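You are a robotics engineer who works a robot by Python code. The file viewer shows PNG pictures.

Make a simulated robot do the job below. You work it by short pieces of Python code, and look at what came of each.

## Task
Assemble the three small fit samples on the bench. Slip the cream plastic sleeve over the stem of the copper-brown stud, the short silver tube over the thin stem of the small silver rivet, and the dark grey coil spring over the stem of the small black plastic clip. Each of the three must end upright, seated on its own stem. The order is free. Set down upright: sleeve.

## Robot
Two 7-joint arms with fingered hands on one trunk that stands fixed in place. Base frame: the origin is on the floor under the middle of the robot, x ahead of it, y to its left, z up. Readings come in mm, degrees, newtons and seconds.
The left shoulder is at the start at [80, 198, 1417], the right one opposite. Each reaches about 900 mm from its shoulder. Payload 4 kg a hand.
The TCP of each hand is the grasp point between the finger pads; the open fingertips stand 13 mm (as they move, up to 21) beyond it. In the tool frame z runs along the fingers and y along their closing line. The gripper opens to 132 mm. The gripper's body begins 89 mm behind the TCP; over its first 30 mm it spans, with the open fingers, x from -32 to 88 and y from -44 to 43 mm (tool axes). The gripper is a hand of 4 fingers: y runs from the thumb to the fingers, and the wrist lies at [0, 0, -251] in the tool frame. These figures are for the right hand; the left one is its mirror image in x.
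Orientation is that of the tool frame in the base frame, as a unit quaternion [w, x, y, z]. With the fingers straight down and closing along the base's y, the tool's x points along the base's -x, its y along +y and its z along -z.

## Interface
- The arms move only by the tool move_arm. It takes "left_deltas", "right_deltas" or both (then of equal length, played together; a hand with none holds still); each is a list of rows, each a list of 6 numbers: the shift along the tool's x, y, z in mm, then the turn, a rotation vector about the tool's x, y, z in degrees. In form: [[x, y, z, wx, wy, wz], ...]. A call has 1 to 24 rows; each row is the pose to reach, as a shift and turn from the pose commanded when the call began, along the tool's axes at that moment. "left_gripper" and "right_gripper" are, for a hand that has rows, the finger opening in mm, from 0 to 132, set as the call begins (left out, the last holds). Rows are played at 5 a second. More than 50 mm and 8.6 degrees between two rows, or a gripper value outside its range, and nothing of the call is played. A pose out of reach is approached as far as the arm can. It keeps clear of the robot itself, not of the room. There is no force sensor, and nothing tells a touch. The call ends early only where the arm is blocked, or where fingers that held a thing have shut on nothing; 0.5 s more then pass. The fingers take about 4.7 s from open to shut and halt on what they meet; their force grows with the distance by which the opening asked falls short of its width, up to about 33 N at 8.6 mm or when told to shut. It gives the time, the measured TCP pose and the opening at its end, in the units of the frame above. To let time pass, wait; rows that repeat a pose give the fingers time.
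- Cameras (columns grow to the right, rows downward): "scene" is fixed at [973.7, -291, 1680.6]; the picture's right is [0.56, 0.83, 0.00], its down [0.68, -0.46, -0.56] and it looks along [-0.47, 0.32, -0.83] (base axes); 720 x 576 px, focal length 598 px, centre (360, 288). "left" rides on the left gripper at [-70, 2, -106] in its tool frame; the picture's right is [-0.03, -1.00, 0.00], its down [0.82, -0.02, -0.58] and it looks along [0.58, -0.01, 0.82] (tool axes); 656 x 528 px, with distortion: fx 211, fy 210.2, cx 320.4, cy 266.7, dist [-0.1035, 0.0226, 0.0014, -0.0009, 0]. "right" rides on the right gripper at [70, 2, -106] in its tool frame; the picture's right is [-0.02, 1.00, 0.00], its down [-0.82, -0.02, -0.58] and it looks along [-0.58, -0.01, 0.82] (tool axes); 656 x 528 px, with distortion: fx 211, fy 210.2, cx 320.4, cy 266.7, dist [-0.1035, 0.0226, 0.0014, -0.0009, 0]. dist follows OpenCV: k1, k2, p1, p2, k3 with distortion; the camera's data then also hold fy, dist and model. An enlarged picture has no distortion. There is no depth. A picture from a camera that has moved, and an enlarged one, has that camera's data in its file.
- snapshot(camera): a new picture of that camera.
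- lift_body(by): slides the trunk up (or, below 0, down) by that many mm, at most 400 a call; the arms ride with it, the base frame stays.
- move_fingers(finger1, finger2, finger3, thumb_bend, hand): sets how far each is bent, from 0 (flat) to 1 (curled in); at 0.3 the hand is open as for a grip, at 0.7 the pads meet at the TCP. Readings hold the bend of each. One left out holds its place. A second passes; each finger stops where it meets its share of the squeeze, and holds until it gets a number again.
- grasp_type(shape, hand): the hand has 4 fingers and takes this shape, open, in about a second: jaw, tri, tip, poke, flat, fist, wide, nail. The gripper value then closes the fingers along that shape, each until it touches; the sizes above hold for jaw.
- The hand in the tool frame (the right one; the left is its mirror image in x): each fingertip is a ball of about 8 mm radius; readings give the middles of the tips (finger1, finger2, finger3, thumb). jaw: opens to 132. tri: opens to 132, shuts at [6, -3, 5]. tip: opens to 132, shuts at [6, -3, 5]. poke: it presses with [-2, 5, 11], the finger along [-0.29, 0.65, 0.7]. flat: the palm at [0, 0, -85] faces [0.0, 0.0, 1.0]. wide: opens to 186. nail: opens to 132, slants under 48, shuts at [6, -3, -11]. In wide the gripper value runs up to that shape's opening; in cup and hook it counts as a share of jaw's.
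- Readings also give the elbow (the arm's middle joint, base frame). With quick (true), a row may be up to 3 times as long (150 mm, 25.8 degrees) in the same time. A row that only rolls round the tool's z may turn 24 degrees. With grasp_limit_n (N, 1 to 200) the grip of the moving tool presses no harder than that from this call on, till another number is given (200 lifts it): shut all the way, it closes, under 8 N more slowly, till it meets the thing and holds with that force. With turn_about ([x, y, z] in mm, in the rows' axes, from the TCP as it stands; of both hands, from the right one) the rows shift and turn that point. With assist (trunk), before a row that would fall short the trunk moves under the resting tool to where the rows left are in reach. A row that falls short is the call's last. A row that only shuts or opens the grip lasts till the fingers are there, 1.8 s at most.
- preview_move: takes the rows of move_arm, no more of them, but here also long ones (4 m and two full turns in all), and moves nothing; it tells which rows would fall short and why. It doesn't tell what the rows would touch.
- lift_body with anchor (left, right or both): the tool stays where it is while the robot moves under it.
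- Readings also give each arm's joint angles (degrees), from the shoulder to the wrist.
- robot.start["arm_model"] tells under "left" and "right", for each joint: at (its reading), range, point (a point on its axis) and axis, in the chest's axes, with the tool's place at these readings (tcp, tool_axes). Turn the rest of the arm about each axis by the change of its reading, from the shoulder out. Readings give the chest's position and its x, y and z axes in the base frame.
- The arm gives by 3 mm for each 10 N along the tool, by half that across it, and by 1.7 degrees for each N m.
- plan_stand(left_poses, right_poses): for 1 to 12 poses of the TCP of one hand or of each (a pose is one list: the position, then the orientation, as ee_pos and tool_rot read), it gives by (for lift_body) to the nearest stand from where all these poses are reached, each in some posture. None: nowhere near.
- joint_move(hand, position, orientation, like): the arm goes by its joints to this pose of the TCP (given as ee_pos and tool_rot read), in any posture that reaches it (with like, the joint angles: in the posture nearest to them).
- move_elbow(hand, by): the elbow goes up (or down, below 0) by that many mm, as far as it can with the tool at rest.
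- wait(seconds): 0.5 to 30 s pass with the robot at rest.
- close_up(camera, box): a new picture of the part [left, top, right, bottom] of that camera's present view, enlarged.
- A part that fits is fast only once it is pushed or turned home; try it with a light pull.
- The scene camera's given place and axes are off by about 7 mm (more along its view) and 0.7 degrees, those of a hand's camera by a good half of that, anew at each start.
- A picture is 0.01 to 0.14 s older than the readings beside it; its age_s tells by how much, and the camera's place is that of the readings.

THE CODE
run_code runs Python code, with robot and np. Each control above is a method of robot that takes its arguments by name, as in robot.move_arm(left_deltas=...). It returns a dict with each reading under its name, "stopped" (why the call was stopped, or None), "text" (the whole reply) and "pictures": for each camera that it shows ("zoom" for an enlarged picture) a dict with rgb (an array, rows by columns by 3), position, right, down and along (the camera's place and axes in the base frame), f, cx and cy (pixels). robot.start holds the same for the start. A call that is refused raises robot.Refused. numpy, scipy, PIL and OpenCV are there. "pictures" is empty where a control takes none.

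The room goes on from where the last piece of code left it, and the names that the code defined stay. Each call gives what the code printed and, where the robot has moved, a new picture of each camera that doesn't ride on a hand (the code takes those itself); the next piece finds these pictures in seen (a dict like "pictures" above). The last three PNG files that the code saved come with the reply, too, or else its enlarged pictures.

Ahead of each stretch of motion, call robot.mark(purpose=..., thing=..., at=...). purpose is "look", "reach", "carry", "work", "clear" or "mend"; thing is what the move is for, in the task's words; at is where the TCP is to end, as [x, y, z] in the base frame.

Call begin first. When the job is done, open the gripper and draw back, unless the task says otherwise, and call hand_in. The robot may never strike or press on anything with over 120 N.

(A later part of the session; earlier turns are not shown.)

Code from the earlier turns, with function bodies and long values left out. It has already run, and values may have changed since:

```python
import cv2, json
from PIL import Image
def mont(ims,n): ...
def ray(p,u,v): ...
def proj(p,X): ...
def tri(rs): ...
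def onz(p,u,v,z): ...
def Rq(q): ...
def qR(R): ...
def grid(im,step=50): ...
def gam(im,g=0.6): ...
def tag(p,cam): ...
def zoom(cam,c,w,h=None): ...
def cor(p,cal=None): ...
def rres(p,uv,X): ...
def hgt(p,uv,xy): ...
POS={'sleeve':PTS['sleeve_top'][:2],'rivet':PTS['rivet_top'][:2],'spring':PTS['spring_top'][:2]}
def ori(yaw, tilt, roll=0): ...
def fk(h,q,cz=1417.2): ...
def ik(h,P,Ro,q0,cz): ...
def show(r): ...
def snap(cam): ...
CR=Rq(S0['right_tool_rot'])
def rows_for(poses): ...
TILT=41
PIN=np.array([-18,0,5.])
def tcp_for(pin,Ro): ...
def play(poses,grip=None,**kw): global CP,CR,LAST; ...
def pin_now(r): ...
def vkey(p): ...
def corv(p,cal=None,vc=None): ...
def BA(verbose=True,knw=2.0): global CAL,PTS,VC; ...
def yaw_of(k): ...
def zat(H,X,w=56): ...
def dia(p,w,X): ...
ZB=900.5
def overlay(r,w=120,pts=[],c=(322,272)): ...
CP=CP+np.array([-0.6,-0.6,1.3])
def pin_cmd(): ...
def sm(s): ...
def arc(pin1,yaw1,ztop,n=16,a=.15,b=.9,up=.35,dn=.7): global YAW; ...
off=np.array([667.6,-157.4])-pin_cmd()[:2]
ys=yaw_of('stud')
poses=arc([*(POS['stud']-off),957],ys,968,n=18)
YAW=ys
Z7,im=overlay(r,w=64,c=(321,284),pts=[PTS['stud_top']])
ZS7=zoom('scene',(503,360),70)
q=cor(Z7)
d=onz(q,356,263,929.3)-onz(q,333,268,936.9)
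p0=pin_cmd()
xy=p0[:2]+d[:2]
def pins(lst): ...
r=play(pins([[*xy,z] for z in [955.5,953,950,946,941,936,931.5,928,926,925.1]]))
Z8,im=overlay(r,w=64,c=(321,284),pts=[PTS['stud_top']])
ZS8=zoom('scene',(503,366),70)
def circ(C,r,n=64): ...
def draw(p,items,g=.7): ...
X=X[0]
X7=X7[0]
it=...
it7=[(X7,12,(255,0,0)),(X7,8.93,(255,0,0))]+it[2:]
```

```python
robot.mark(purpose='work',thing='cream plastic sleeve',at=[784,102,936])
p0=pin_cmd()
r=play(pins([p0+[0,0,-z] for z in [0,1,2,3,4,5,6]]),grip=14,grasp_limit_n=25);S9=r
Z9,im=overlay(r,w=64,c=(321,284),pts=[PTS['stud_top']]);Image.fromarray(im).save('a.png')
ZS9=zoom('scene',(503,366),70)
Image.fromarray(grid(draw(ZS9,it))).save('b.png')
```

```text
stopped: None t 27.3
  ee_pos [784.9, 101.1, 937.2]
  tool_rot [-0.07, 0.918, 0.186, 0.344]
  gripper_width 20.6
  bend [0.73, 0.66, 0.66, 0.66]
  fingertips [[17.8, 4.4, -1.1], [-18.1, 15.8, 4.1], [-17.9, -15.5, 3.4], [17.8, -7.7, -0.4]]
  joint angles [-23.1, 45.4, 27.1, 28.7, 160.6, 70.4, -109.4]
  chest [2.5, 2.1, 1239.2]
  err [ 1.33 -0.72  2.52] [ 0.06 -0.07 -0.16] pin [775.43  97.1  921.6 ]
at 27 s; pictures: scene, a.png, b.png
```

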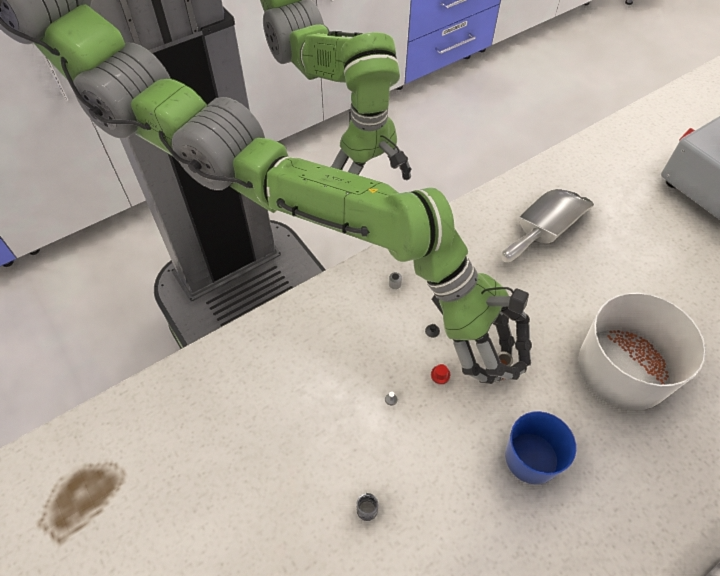

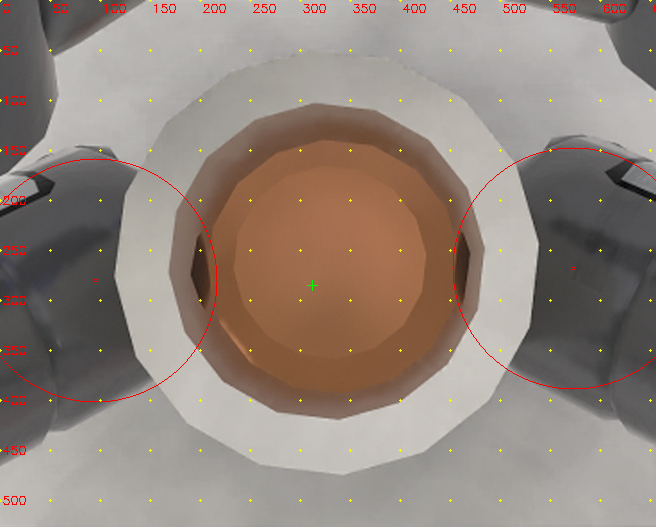

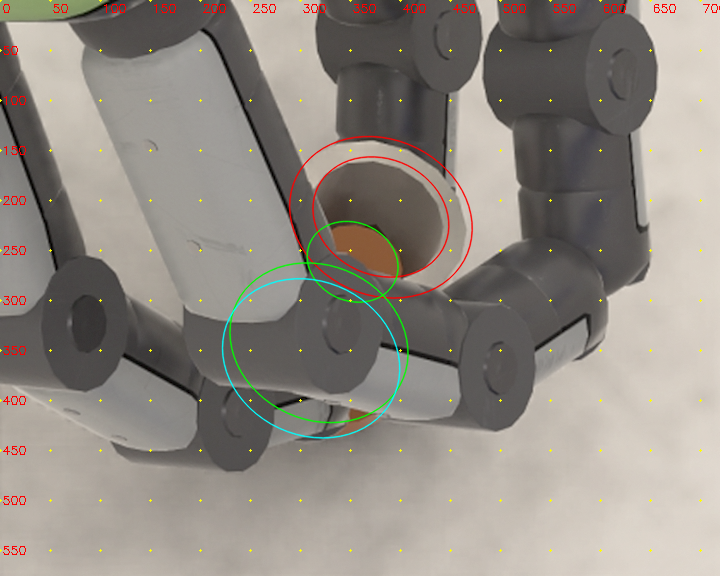

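```python
robot.mark(purpose='work',thing='cream plastic sleeve',at=[784,102,959])
p0=pin_cmd()
r=play(pins([p0+[0,0,z] for z in [1.5,2.5]]),grip=33)
Z10,im1=overlay(r,w=90,c=(321,284),pts=[PTS['stud_top']])
p0=pin_cmd()
r=play(pins([[*p0[:2],z] for z in [926,936,947,954,957]]));S10=r
Z10,im2=overlay(r,w=90,c=(321,284),pts=[PTS['stud_top']]);Image.fromarray(mont([im1,im2],2)).save('a.png')
ZS10=zoom('scene',(503,366),70)
Image.fromarray(mont([ZS10['rgb'],grid(draw(ZS10,it))],2)).save('b.png')
```

```text
stopped: None t 28.3
  ee_pos [784.1, 102.3, 938.1]
  tool_rot [-0.07, 0.918, 0.186, 0.344]
  gripper_width 36.6
  bend [0.59, 0.6, 0.6, 0.59]
  fingertips [[18.3, 25.7, 5.1], [-18.3, 25.5, 5.6], [-17.3, -25.2, 4.9], [18.0, -25.6, 4.8]]
  joint angles [-23.1, 45.4, 27.2, 28.7, 160.6, 70.6, -109.4]
  chest [2.8, 2.1, 1239.2]
  err [0.53 0.48 0.92] [ 0.06 -0.07 -0.16] pin [774.63  98.3  922.5 ]
stopped: None t 29.7
  ee_pos [783.8, 101.5, 972.9]
  tool_rot [-0.07, 0.918, 0.186, 0.344]
  gripper_width 33.1
  bend [0.6, 0.6, 0.6, 0.6]
  fingertips [[18.3, 25.1, 4.7], [-18.3, 25.5, 5.6], [-17.3, -25.2, 4.9], [17.8, -23.5, 5.0]]
  joint angles [-23.0, 46.0, 30.5, 29.1, 158.8, 75.9, -111.3]
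  chest [2.8, 2.1, 1239.2]
  err [ 0.23 -0.32  0.32] [ 0.06 -0.07 -0.16] pin [774.33  97.5  957.3 ]
at 30 s; pictures: scene, a.png, b.png
```

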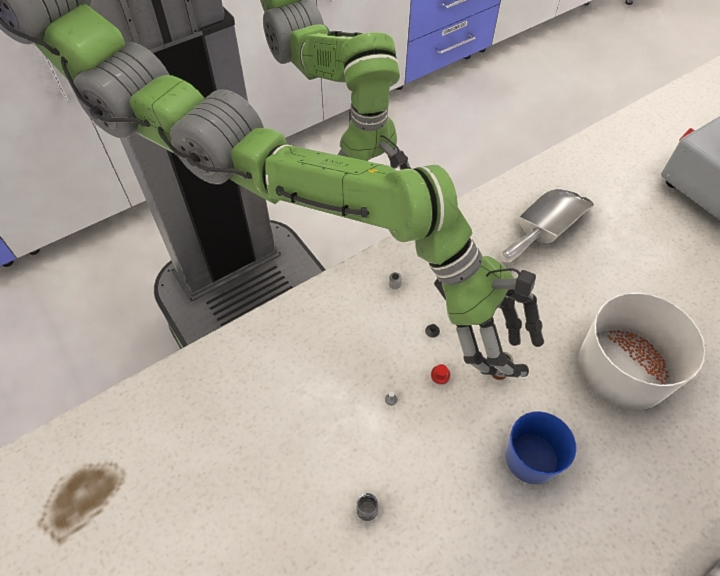

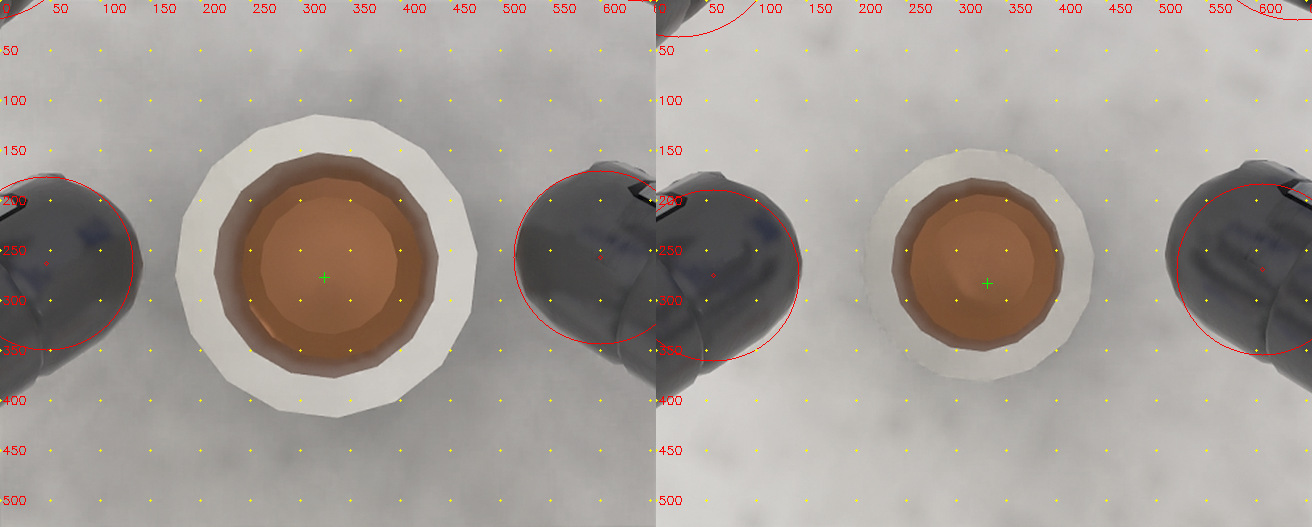

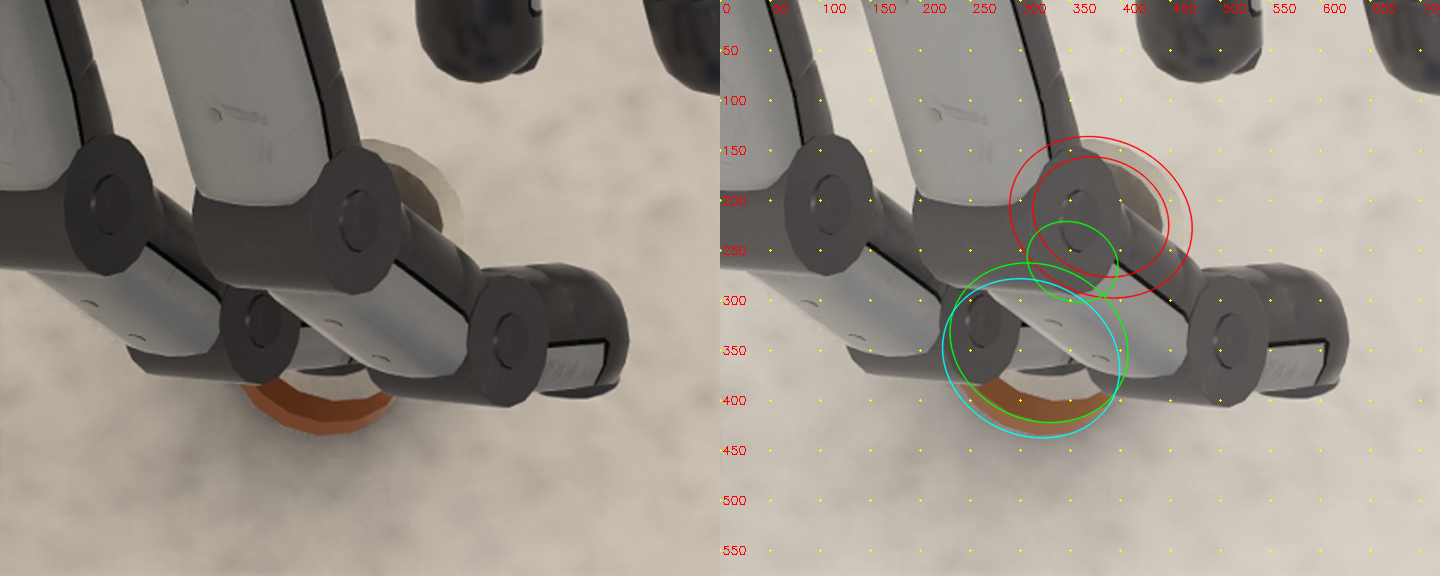

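```python
r=play(pins([pin_cmd()]),grip=0);S11=r
Z11,im2=overlay(r,w=90,c=(321,284),pts=[PTS['stud_top']]);Image.fromarray(im2).save('a.png')
ZS11=zoom('scene',(503,366),70)
Image.fromarray(grid(draw(ZS11,it))).save('b.png')
```

```text
stopped: None t 31.4
  ee_pos [783.8, 101.5, 972.9]
  tool_rot [-0.07, 0.918, 0.186, 0.344]
  gripper_width 0.3
  bend [0.71, 0.71, 0.71, 0.7]
  fingertips [[17.4, 5.5, 5.4], [-18.0, 5.8, 4.8], [-17.4, -6.3, 5.3], [18.4, -5.2, 5.0]]
  joint angles [-23.0, 46.0, 30.5, 29.1, 158.8, 75.8, -111.3]
  chest [2.8, 2.1, 1239.2]
  err [ 0.23 -0.32  0.32] [ 0.06 -0.07 -0.16] pin [774.33  97.5  957.3 ]
at 31 s; pictures: scene, a.png, b.png
```

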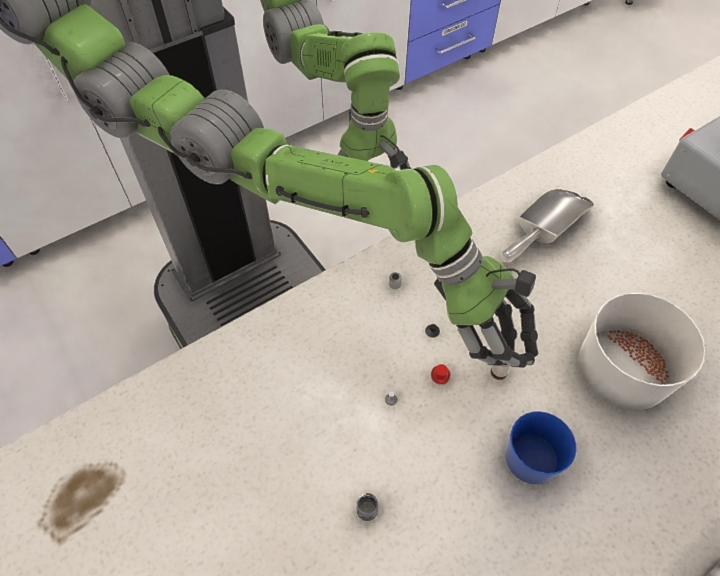

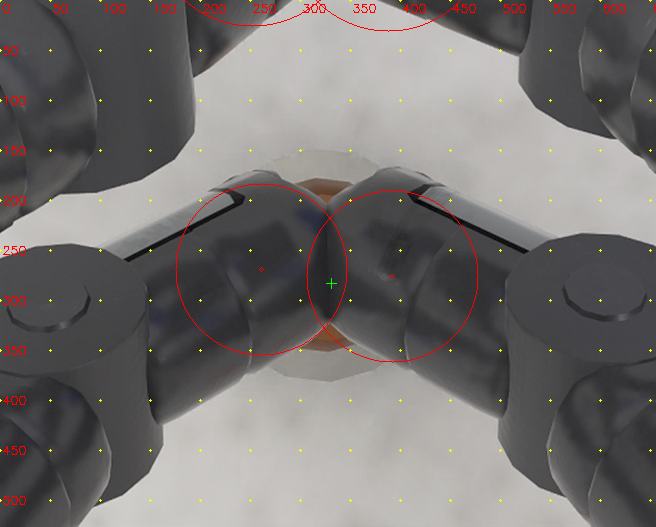

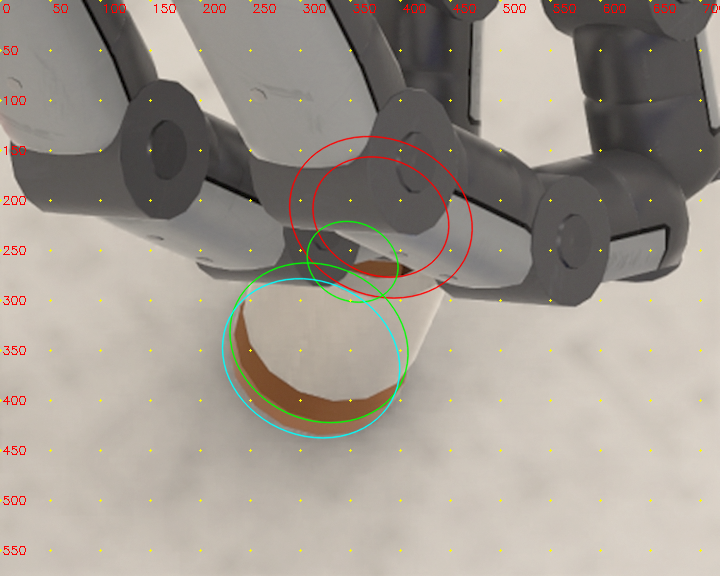

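```python
p0=pin_cmd();fw=np.array([np.cos(np.radians(YAW)),np.sin(np.radians(YAW))])
r=play(pins([[*(p0[:2]+fw*max(0,947-z)*.1),z] for z in [954,951,949,947,945,943,941,939]]));S12=r
Z12,im2=overlay(r,w=90,c=(321,284),pts=[PTS['stud_top']]);Image.fromarray(im2).save('a.png')
ZS12=zoom('scene',(503,366),70)
Image.fromarray(mont([ZS12['rgb'],grid(draw(ZS12,it))],2)).save('b.png')
```

```text
stopped: None t 33.5
  ee_pos [783.3, 101.3, 964.0]
  tool_rot [-0.072, 0.916, 0.188, 0.348]
  gripper_width 0.3
  bend [0.71, 0.71, 0.71, 0.7]
  fingertips [[17.4, 5.5, 5.4], [-18.2, 5.9, 4.0], [-18.0, -5.9, 3.8], [17.9, -6.7, 5.5]]
  joint angles [-23.1, 46.0, 29.1, 29.1, 159.5, 73.7, -110.6]
  chest [1.8, 0.7, 1237.8]
  err [-1.01 -0.83  9.42] [ 0.3  -0.54  0.14] pin [773.98  97.32 948.31]
at 34 s; pictures: scene, a.png, b.png
```

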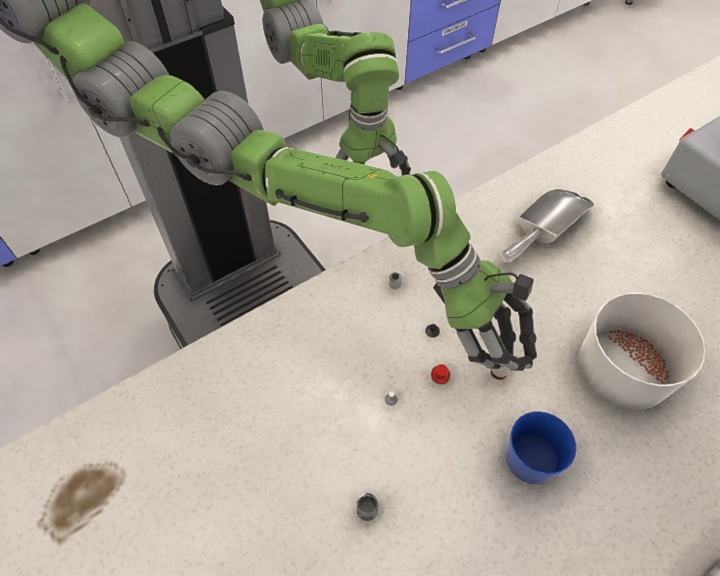

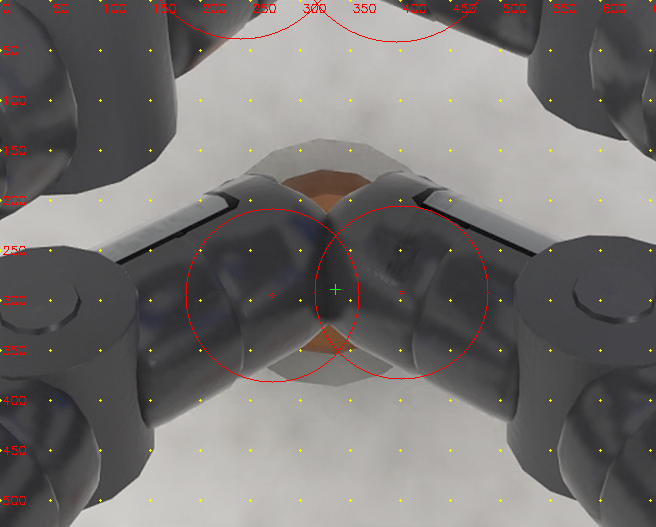

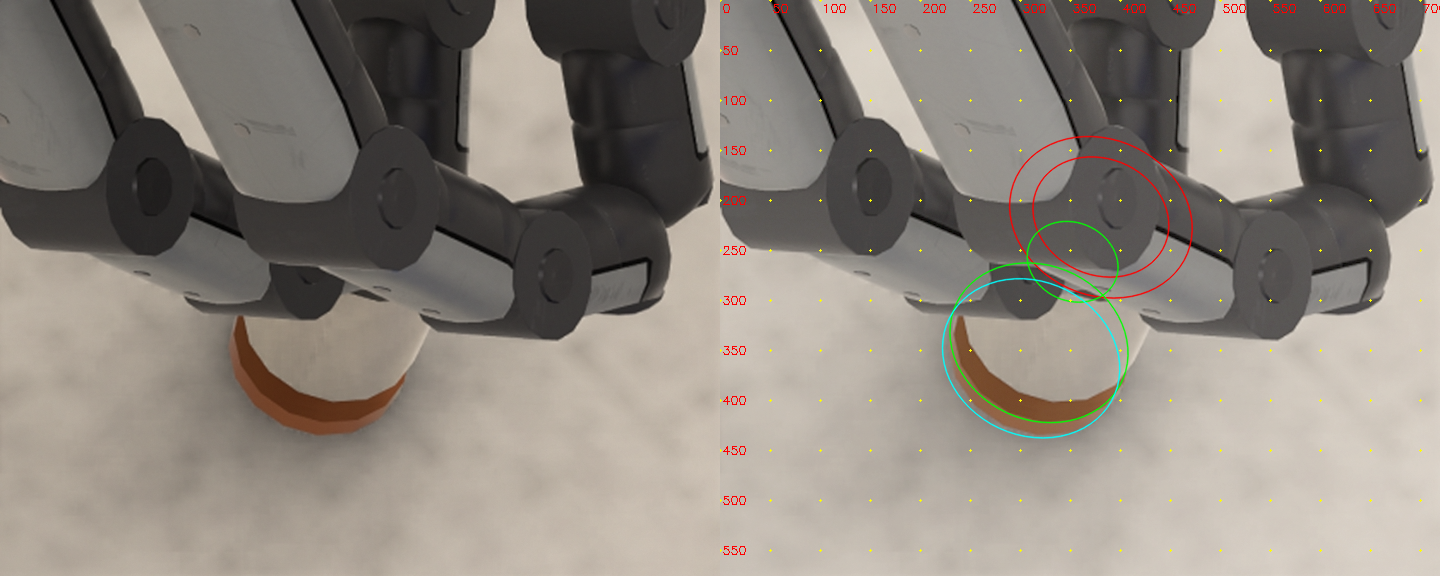

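```python
p0=pin_cmd()
r=play(pins([p0+[0,0,-z] for z in [1.5,3,4.5,6]]));S13=r
Z13,im2=overlay(r,w=90,c=(321,284),pts=[PTS['stud_top']]);Image.fromarray(im2).save('a.png')
ZS13=zoom('scene',(503,366),70)
Image.fromarray(mont([ZS13['rgb'],grid(draw(ZS13,it))],2)).save('b.png')
print([l for l in r['text'].split('\n') if not l.startswith(('left_','right_'))])
```

```text
stopped: None t 34.5
  ee_pos [783.5, 102.7, 962.8]
  tool_rot [-0.071, 0.915, 0.188, 0.35]
  gripper_width 1.8
  bend [0.71, 0.71, 0.71, 0.7]
  fingertips [[17.4, 5.5, 5.4], [-18.4, 5.2, 3.3], [-18.1, -5.6, 3.0], [17.9, -6.7, 5.5]]
  joint angles [-23.1, 45.9, 28.9, 29.2, 159.7, 73.1, -110.4]
  chest [0.6, -0.2, 1238.1]
  err [-0.81  0.57 14.22] [ 0.24 -0.82  0.11] pin [774.25  98.71 947.07]
['time: 34.5', "right joints allow a turn about the tool's z of: [280.0, -60.0]", 'trunk travel left (down, up): [-646.0, 194.0]', 'chest position: [0.6, -0.2, 1238.1]', 'chest axes: [[1.0, 0.0001, 0.0002], [-0.0001, 1.0, -0.0005], [-0.0002, 0.0005, 1.0]]']
at 35 s; pictures: scene, a.png, b.png
```

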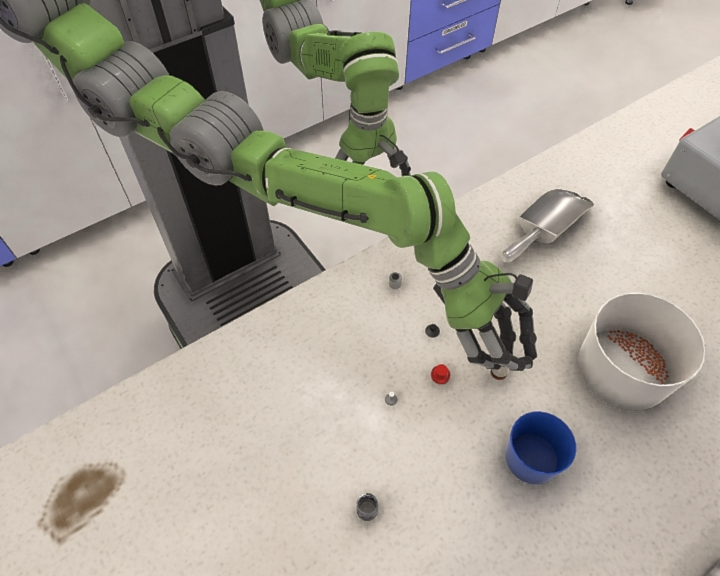

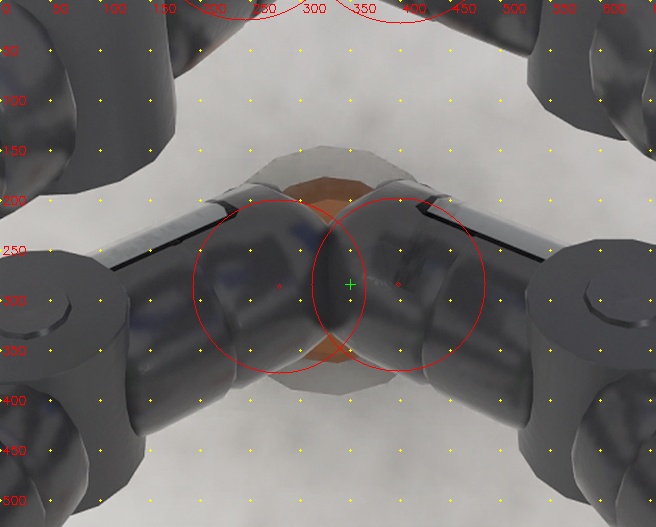

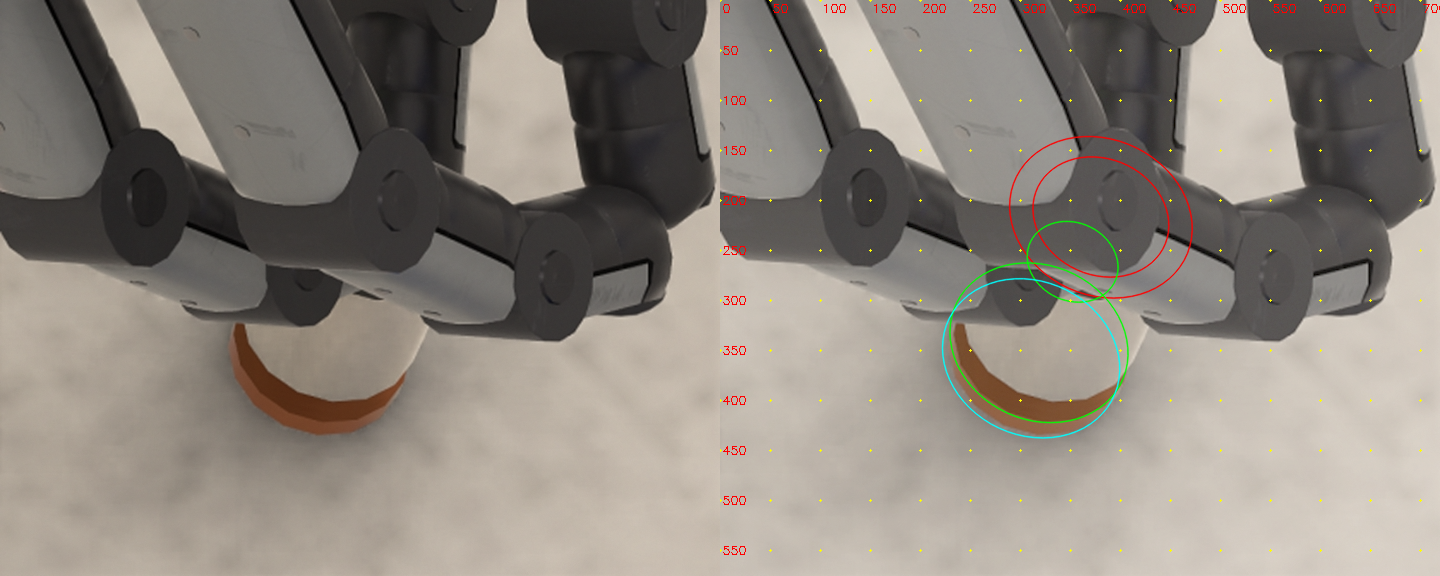

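```python
robot.mark(purpose='work',thing='cream plastic sleeve',at=[784,102,945])
xy=xy.copy()
p0=pin_cmd()
r=play(pins([[*(xy+(p0[:2]-xy)*s),z] for s,z in [(1,937),(.6,943),(.1,949),(0,953)]]))
print(r['chest axes'])
r=play(pins([pin_cmd()]),grip=33)
r=play(pins([[*xy,z] for z in [950,943,935,930,929]]));S14=r
Z14,im2=overlay(r,w=90,c=(321,284),pts=[PTS['stud_top']]);Image.fromarray(im2).save('a.png')
ZS14=zoom('scene',(503,366),70)
Image.fromarray(mont([ZS14['rgb'],grid(draw(ZS14,it))],2)).save('b.png')
def enh(p): 
    g=cv2.GaussianBlur(p['rgb'][...,0].astype(float),(0,0),1.5);m=np.hypot(cv2.Sobel(g,-1,1,0),cv2.Sobel(g,-1,0,1));return np.clip(m*20,0,255).astype(np.uint8)[:,80:580]
Image.fromarray(mont([enh(Z7),enh(Z8),enh(Z9)],3)).save('c.png')
```

```text
stopped: None t 35.7
  ee_pos [783.3, 101.9, 970.0]
  tool_rot [-0.071, 0.917, 0.186, 0.345]
  gripper_width 1.1
  bend [0.71, 0.71, 0.71, 0.7]
  fingertips [[17.4, 5.5, 5.4], [-18.9, 7.1, 4.3], [-17.1, -6.9, 3.8], [17.9, -6.7, 5.5]]
  joint angles [-23.0, 45.9, 30.0, 29.3, 159.0, 75.3, -111.1]
  chest [3.8, 1.2, 1238.7]
  err [-0.27  0.08  1.42] [ 0.2  -0.19 -0.11] pin [773.87  97.93 954.37]
[[1.0, 0.0, -0.0022], [0.0, 1.0, -0.0007], [0.0022, 0.0007, 1.0]]
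stopped: None t 37.1
  ee_pos [783.4, 102.0, 970.0]
  tool_rot [-0.071, 0.917, 0.186, 0.345]
  gripper_width 35.1
  bend [0.6, 0.6, 0.6, 0.59]
  fingertips [[17.9, 24.7, 5.7], [-18.6, 25.2, 5.0], [-18.2, -25.5, 5.2], [18.2, -24.8, 4.1]]
  joint angles [-23.0, 45.9, 29.9, 29.3, 159.0, 75.2, -111.1]
  chest [3.9, 1.2, 1238.8]
  err [-0.17  0.18  1.42] [ 0.2  -0.19 -0.11] pin [773.97  98.03 954.37]
stopped: None t 38.5
  ee_pos [783.7, 101.0, 944.1]
  tool_rot [-0.071, 0.917, 0.187, 0.345]
  gripper_width 34.1
  bend [0.6, 0.6, 0.6, 0.6]
  fingertips [[17.9, 24.7, 5.7], [-18.6, 25.2, 5.0], [-18.1, -23.7, 4.2], [18.2, -24.8, 4.1]]
  joint angles [-23.1, 45.3, 27.6, 29.3, 160.1, 71.8, -109.8]
  chest [3.9, 1.2, 1238.8]
  err [ 0.13 -0.82 -0.48] [ 0.16 -0.2  -0.  ] pin [774.28  97.   928.47]
at 38 s; pictures: scene, a.png, b.png, c.png
```

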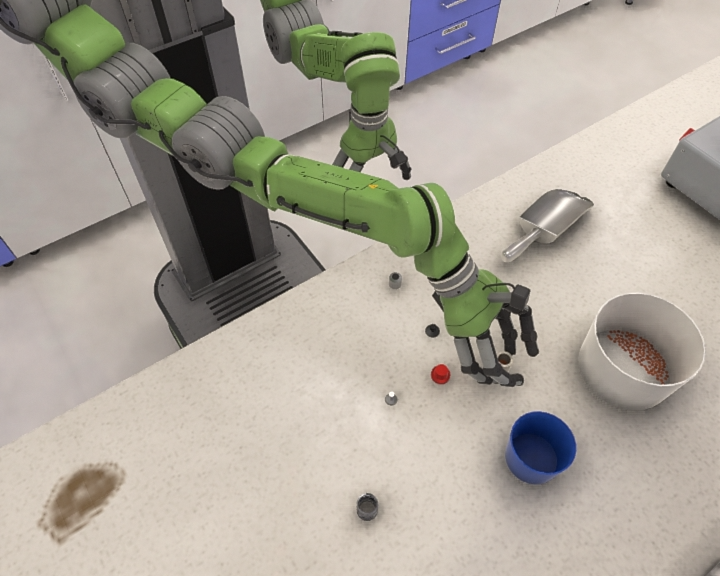

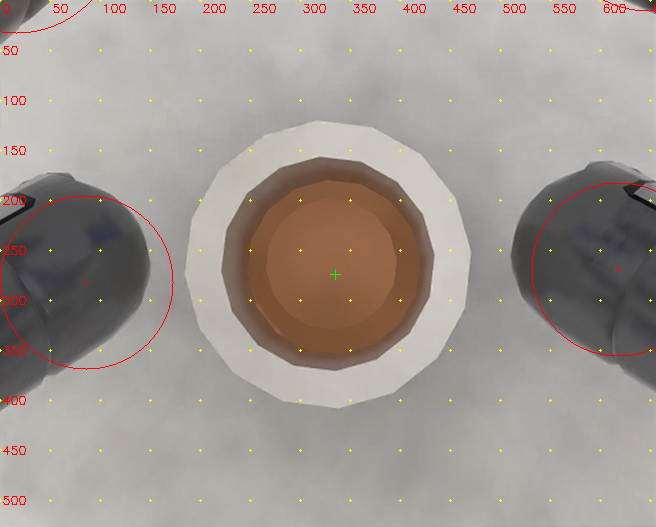

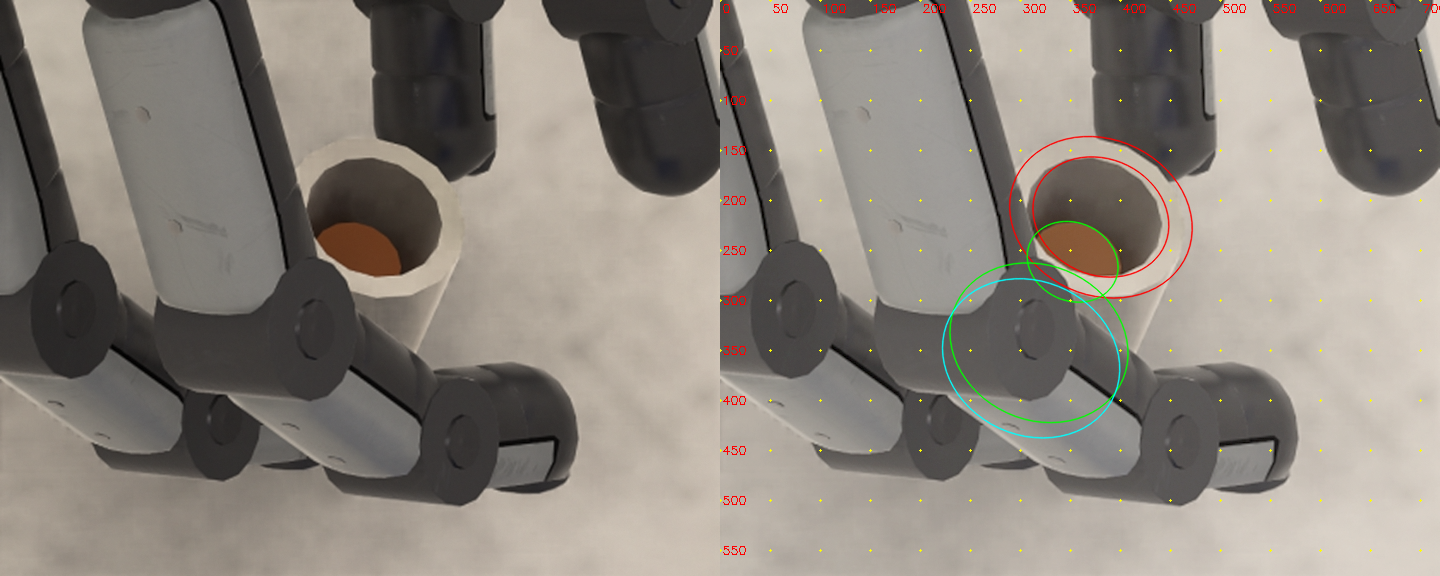

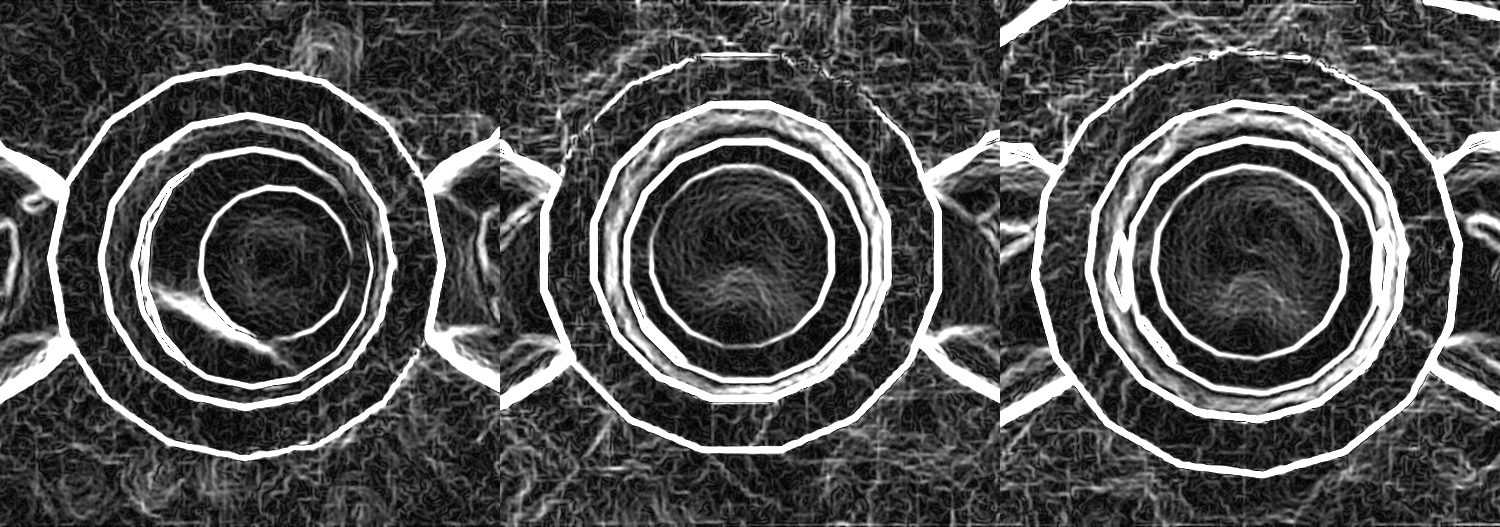

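```python
r=play(pins([pin_cmd()]),grip=17,grasp_limit_n=6)
Za=zoom('right',(321,284),64);Sa=zoom('scene',(503,366),70)
r=play(pins([[*xy,z] for z in [930.3,931.7,933]]));S15=r
Zb=zoom('right',(321,284),64);Sb=zoom('scene',(503,366),70)
Image.fromarray(mont([grid(Za['rgb']),grid(Zb['rgb'])],2)).save('a.png')
Image.fromarray(mont([grid(draw(Sa,it)),grid(draw(Sb,it))],2)).save('b.png')
```

```text
stopped: None t 40.0
  ee_pos [783.7, 101.1, 944.6]
  tool_rot [-0.071, 0.917, 0.187, 0.345]
  gripper_width 17.6
  bend [0.68, 0.64, 0.64, 0.65]
  fingertips [[17.6, 11.9, 4.1], [-18.0, 17.4, 5.2], [-18.0, -18.5, 5.1], [18.1, -13.9, 3.9]]
  joint angles [-23.1, 45.3, 27.7, 29.4, 160.1, 71.8, -109.8]
  chest [3.9, 1.2, 1238.8]
  err [ 0.13 -0.72  0.02] [ 0.16 -0.2  -0.  ] pin [774.28  97.1  928.97]
stopped: None t 41.0
  ee_pos [783.8, 102.6, 949.9]
  tool_rot [-0.072, 0.917, 0.186, 0.345]
  gripper_width 17.2
  bend [0.65, 0.64, 0.64, 0.65]
  fingertips [[18.4, 15.8, 4.4], [-18.2, 18.1, 5.8], [-17.8, -18.1, 6.6], [17.8, -15.6, 4.6]]
  joint angles [-23.1, 45.4, 28.1, 29.4, 159.9, 72.5, -110.1]
  chest [3.8, 1.1, 1238.8]
  err [0.23 0.78 1.32] [ 0.3  -0.17 -0.07] pin [774.36  98.65 934.27]
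at 41 s; pictures: scene, a.png, b.png
```

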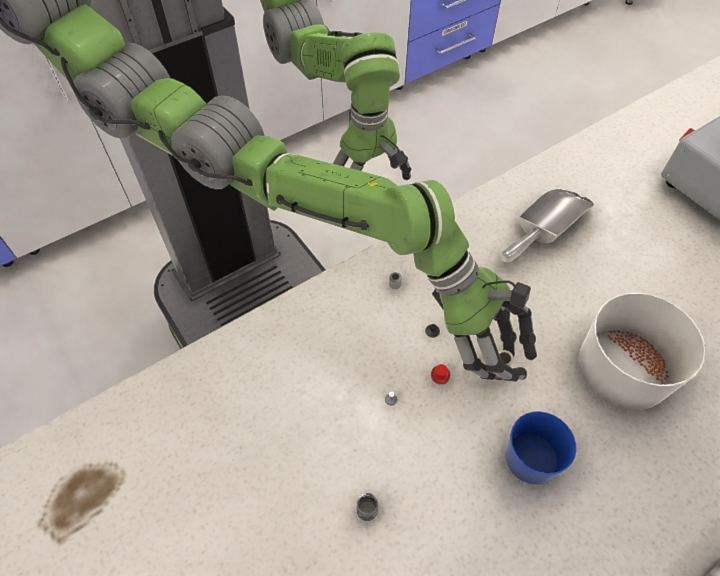

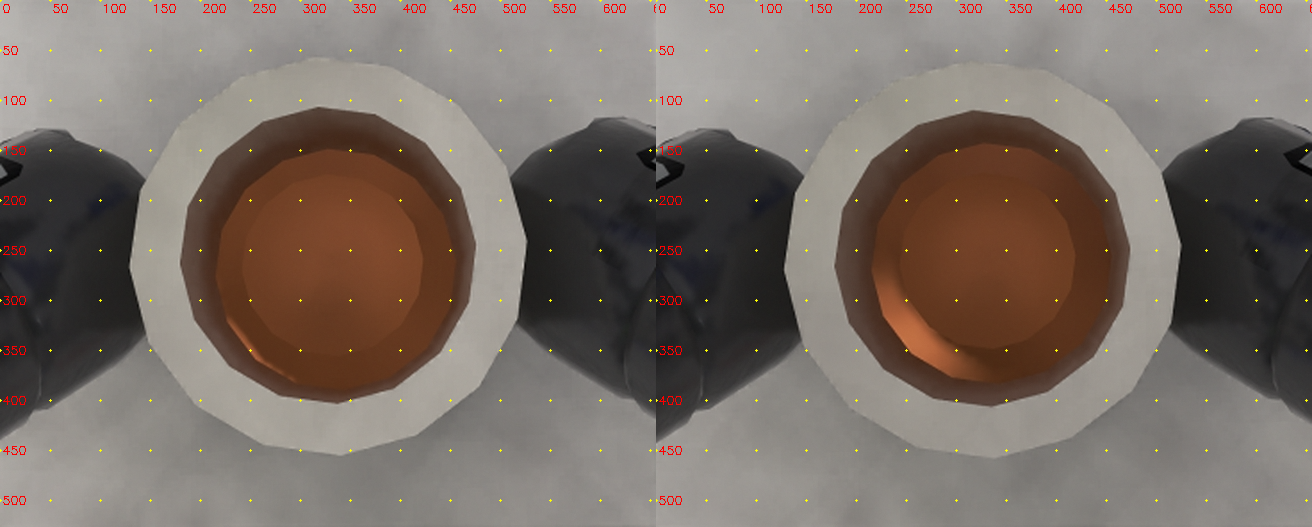

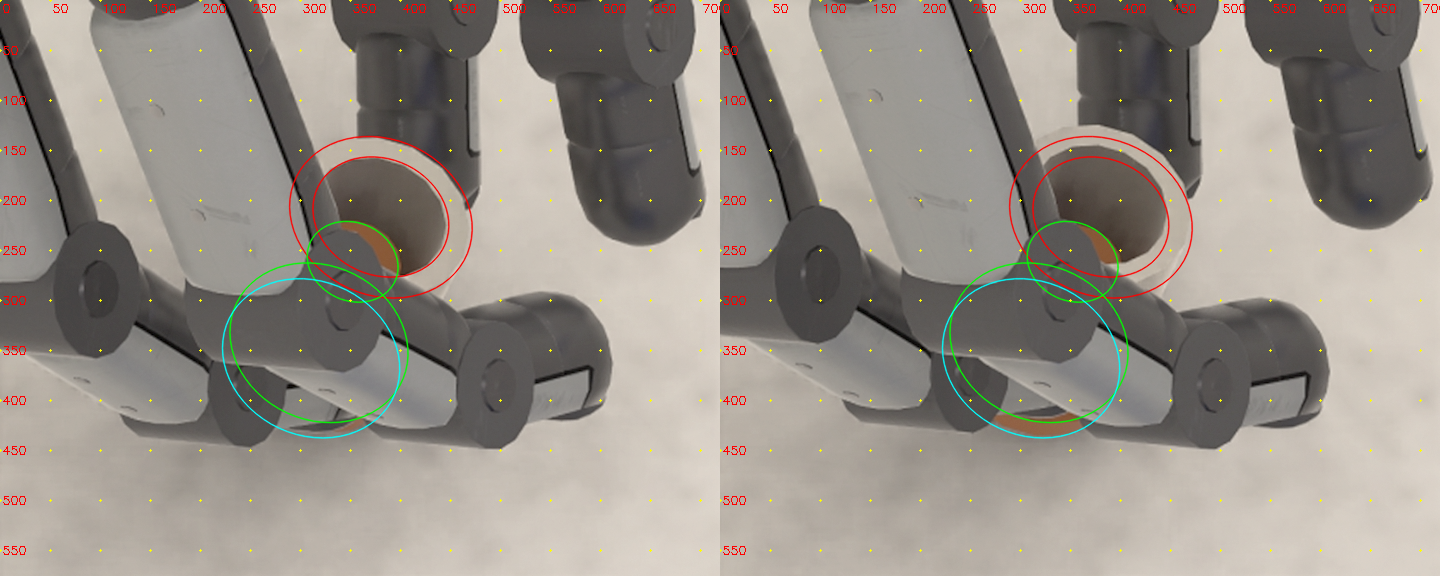

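```python
robot.mark(purpose='mend',thing='cream plastic sleeve',at=[784,102,939])
r=play(pins([[*xy,z] for z in [937,944,952,959,962]]));S16=r
Z16=zoom('right',(321,284),64);ZS16=zoom('scene',(503,366),70)
Image.fromarray(grid(Z16['rgb'])).save('a.png')
Image.fromarray(mont([ZS16['rgb'],grid(draw(ZS16,it))],2)).save('b.png')
Image.fromarray(enh(Z16)).save('c.png')
```

```text
stopped: None t 42.4
  ee_pos [783.0, 101.2, 976.6]
  tool_rot [-0.071, 0.917, 0.187, 0.345]
  gripper_width 18.0
  bend [0.65, 0.64, 0.64, 0.65]
  fingertips [[18.4, 15.8, 4.4], [-18.0, 17.6, 5.1], [-17.8, -17.0, 5.2], [17.8, -15.6, 4.6]]
  joint angles [-23.1, 45.9, 30.7, 29.7, 158.5, 76.7, -111.5]
  chest [3.8, 1.2, 1238.8]
  err [-0.57 -0.62 -0.98] [ 0.16 -0.2  -0.  ] pin [773.58  97.2  960.97]
at 42 s; pictures: scene, a.png, b.png, c.png
```

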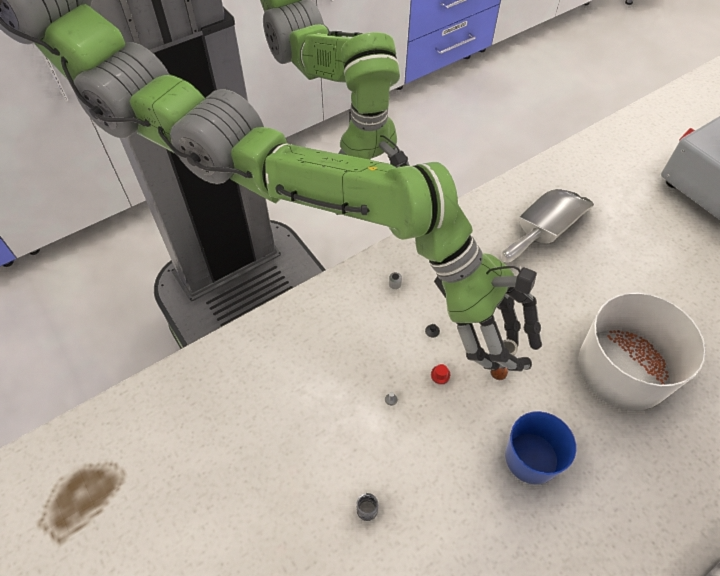

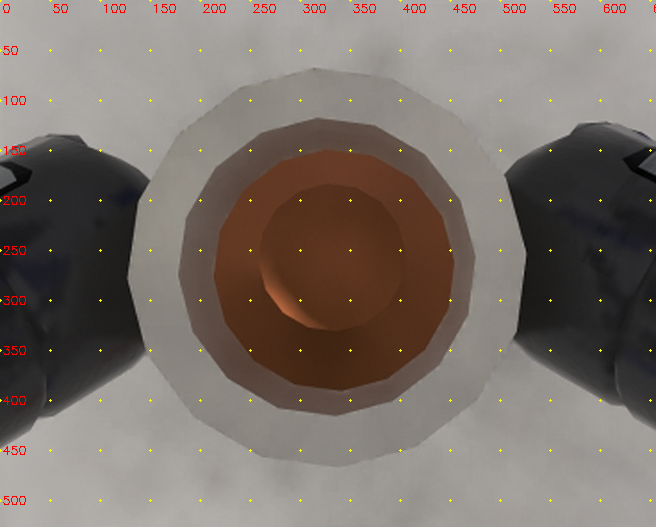

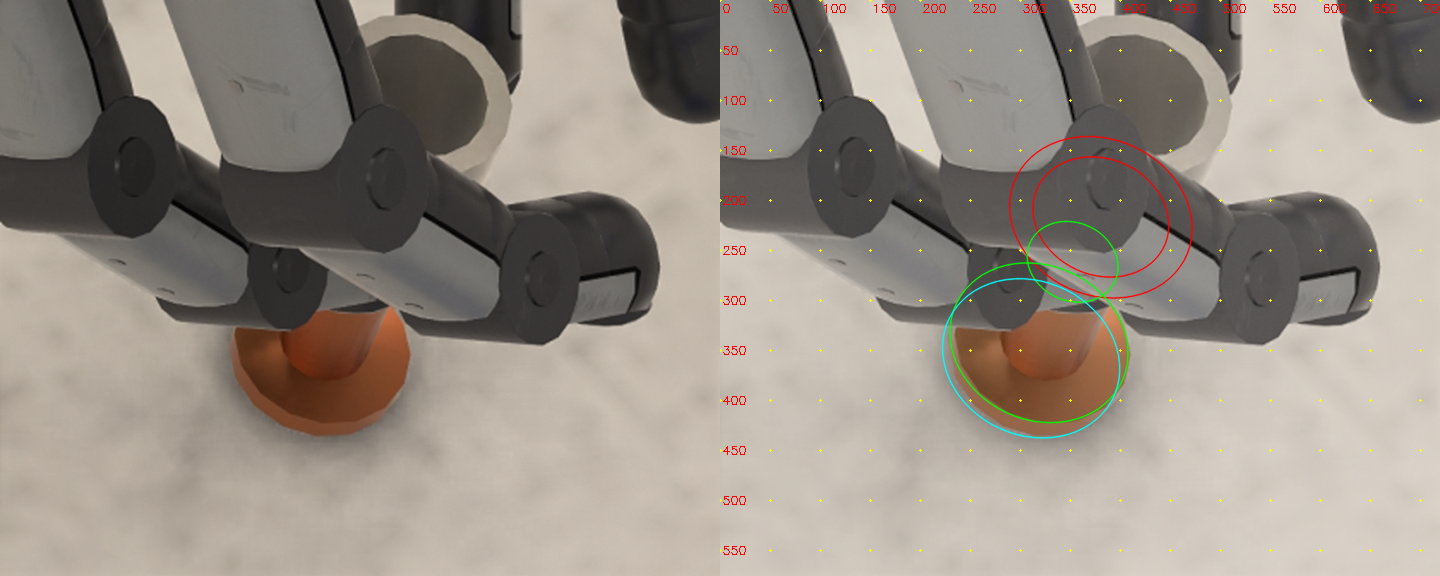

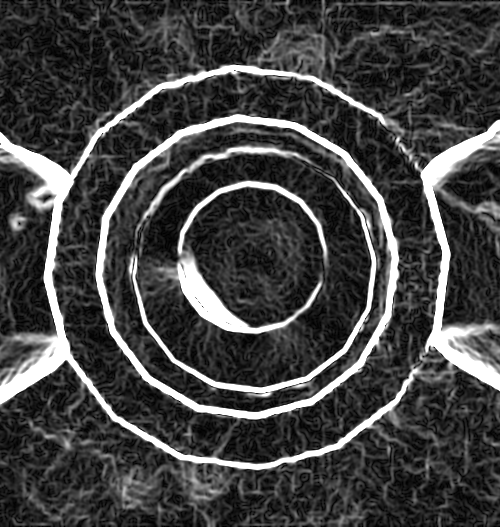

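```python
q=cor(Z16)
d=onz(q,332.5,257,929.3)-onz(q,334,270,944);print(d, onz(q,327,267,974.5)-onz(q,334,270,944))
xy=xy+0.7*d[:2]
robot.mark(purpose='work',thing='cream plastic sleeve',at=[784,102,939])
r=play(pins([[*xy,z] for z in [959,954,948,942,937,933,930,927.5,925,923]]),grip=17,grasp_limit_n=12);S17=r
Z17=zoom('right',(321,284),64);ZS17=zoom('scene',(503,366),70)
Image.fromarray(grid(Z17['rgb'])).save('a.png')
Image.fromarray(mont([ZS17['rgb'],grid(draw(ZS17,it))],2)).save('b.png')
Image.fromarray(enh(Z17)).save('c.png');print(r['chest axes'])
```

```text
[  1.04   0.77 -14.7 ] [-0.2  -0.08 30.5 ]
stopped: None t 44.9
  ee_pos [783.7, 102.8, 943.2]
  tool_rot [-0.071, 0.917, 0.186, 0.347]
  gripper_width 17.7
  bend [0.65, 0.65, 0.65, 0.65]
  fingertips [[18.4, 15.8, 4.4], [-18.0, 17.6, 5.1], [-17.8, -17.0, 5.2], [17.8, -15.6, 4.6]]
  joint angles [-23.1, 46.1, 26.4, 29.2, 160.5, 70.9, -109.6]
  chest [2.5, -0.1, 1237.0]
  err [-0.6   0.45  4.62] [ 0.24 -0.4  -0.12] pin [774.32  98.85 927.53]
[[1.0, 0.0, -0.0014], [0.0, 1.0, -0.0006], [0.0014, 0.0006, 1.0]]
at 45 s; pictures: scene, a.png, b.png, c.png
```

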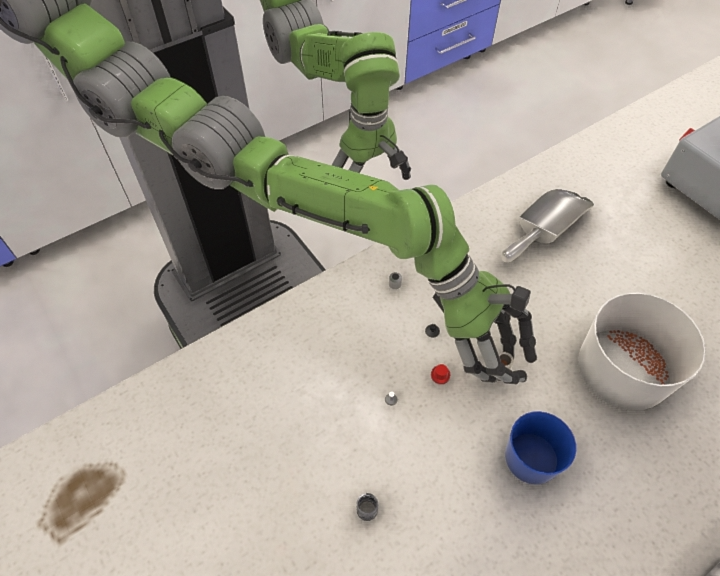

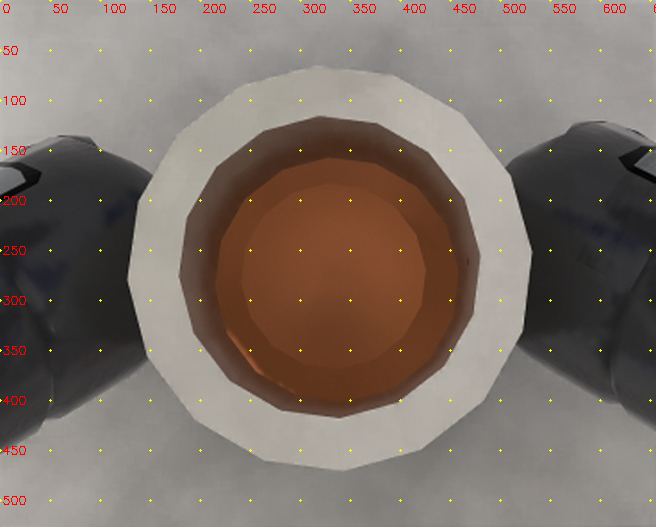

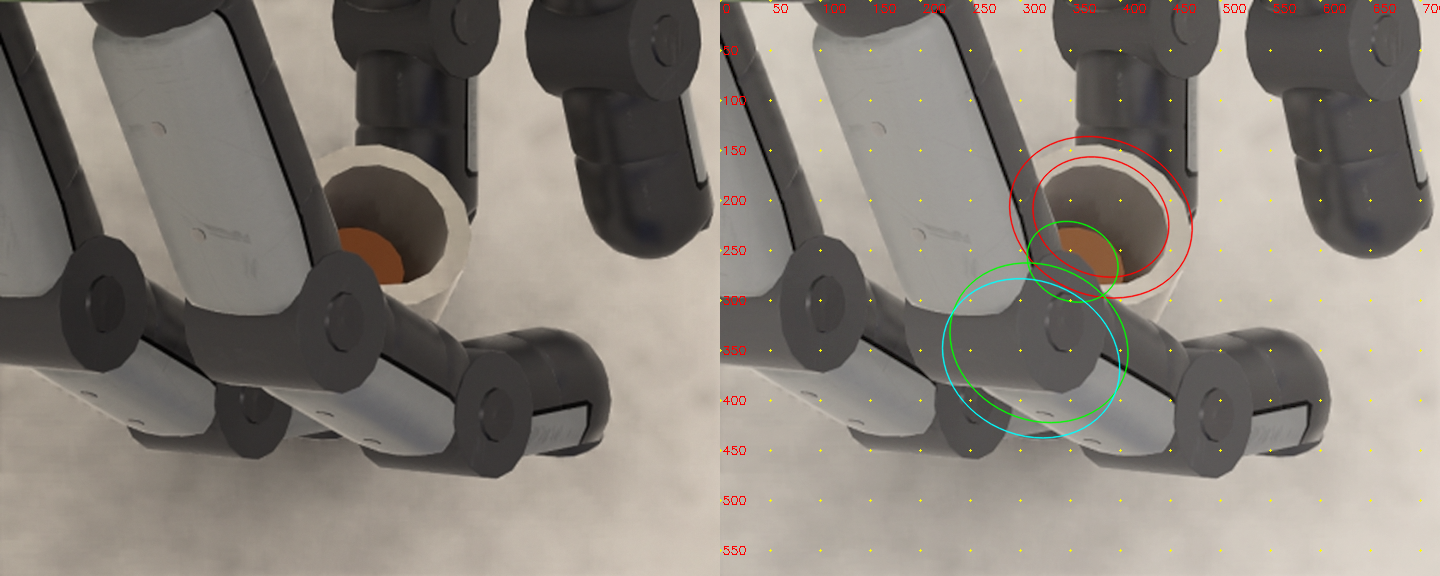

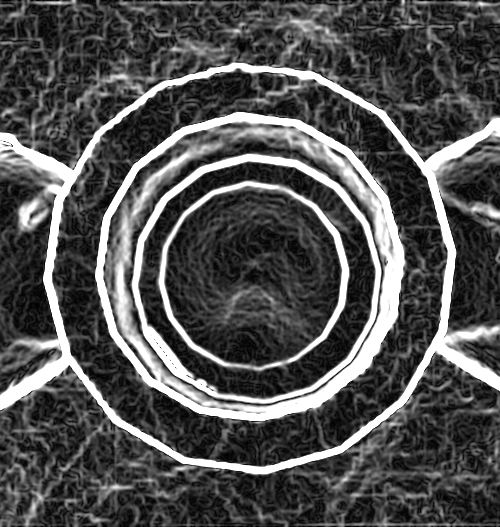

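```python
xy2=xy-fw*0.9
r=play(pins([[*xy,926],[*xy,929],[*xy,931.5],[*xy2,932.5]]));S18=r
Z18=zoom('right',(321,284),64);ZS18=zoom('scene',(503,366),70)
Image.fromarray(grid(Z18['rgb'])).save('a.png')
Image.fromarray(mont([ZS18['rgb'],grid(draw(ZS18,it))],2)).save('b.png')
Image.fromarray(enh(Z18)).save('c.png');print(r['chest axes'])
```

```text
stopped: None t 46.0
  ee_pos [783.6, 103.0, 948.5]
  tool_rot [-0.071, 0.917, 0.186, 0.345]
  gripper_width 17.4
  bend [0.65, 0.65, 0.64, 0.65]
  fingertips [[18.4, 15.8, 4.4], [-18.0, 17.6, 5.1], [-17.8, -17.0, 5.2], [17.8, -15.6, 4.6]]
  joint angles [-23.1, 45.2, 28.0, 29.9, 159.8, 72.7, -110.1]
  chest [1.6, 0.9, 1238.2]
  err [0.13 1.   0.42] [ 0.2  -0.19 -0.11] pin [774.17  99.03 932.87]
[[1.0, 0.0, -0.0022], [0.0, 1.0, -0.0007], [0.0022, 0.0007, 1.0]]
at 46 s; pictures: scene, a.png, b.png, c.png
```

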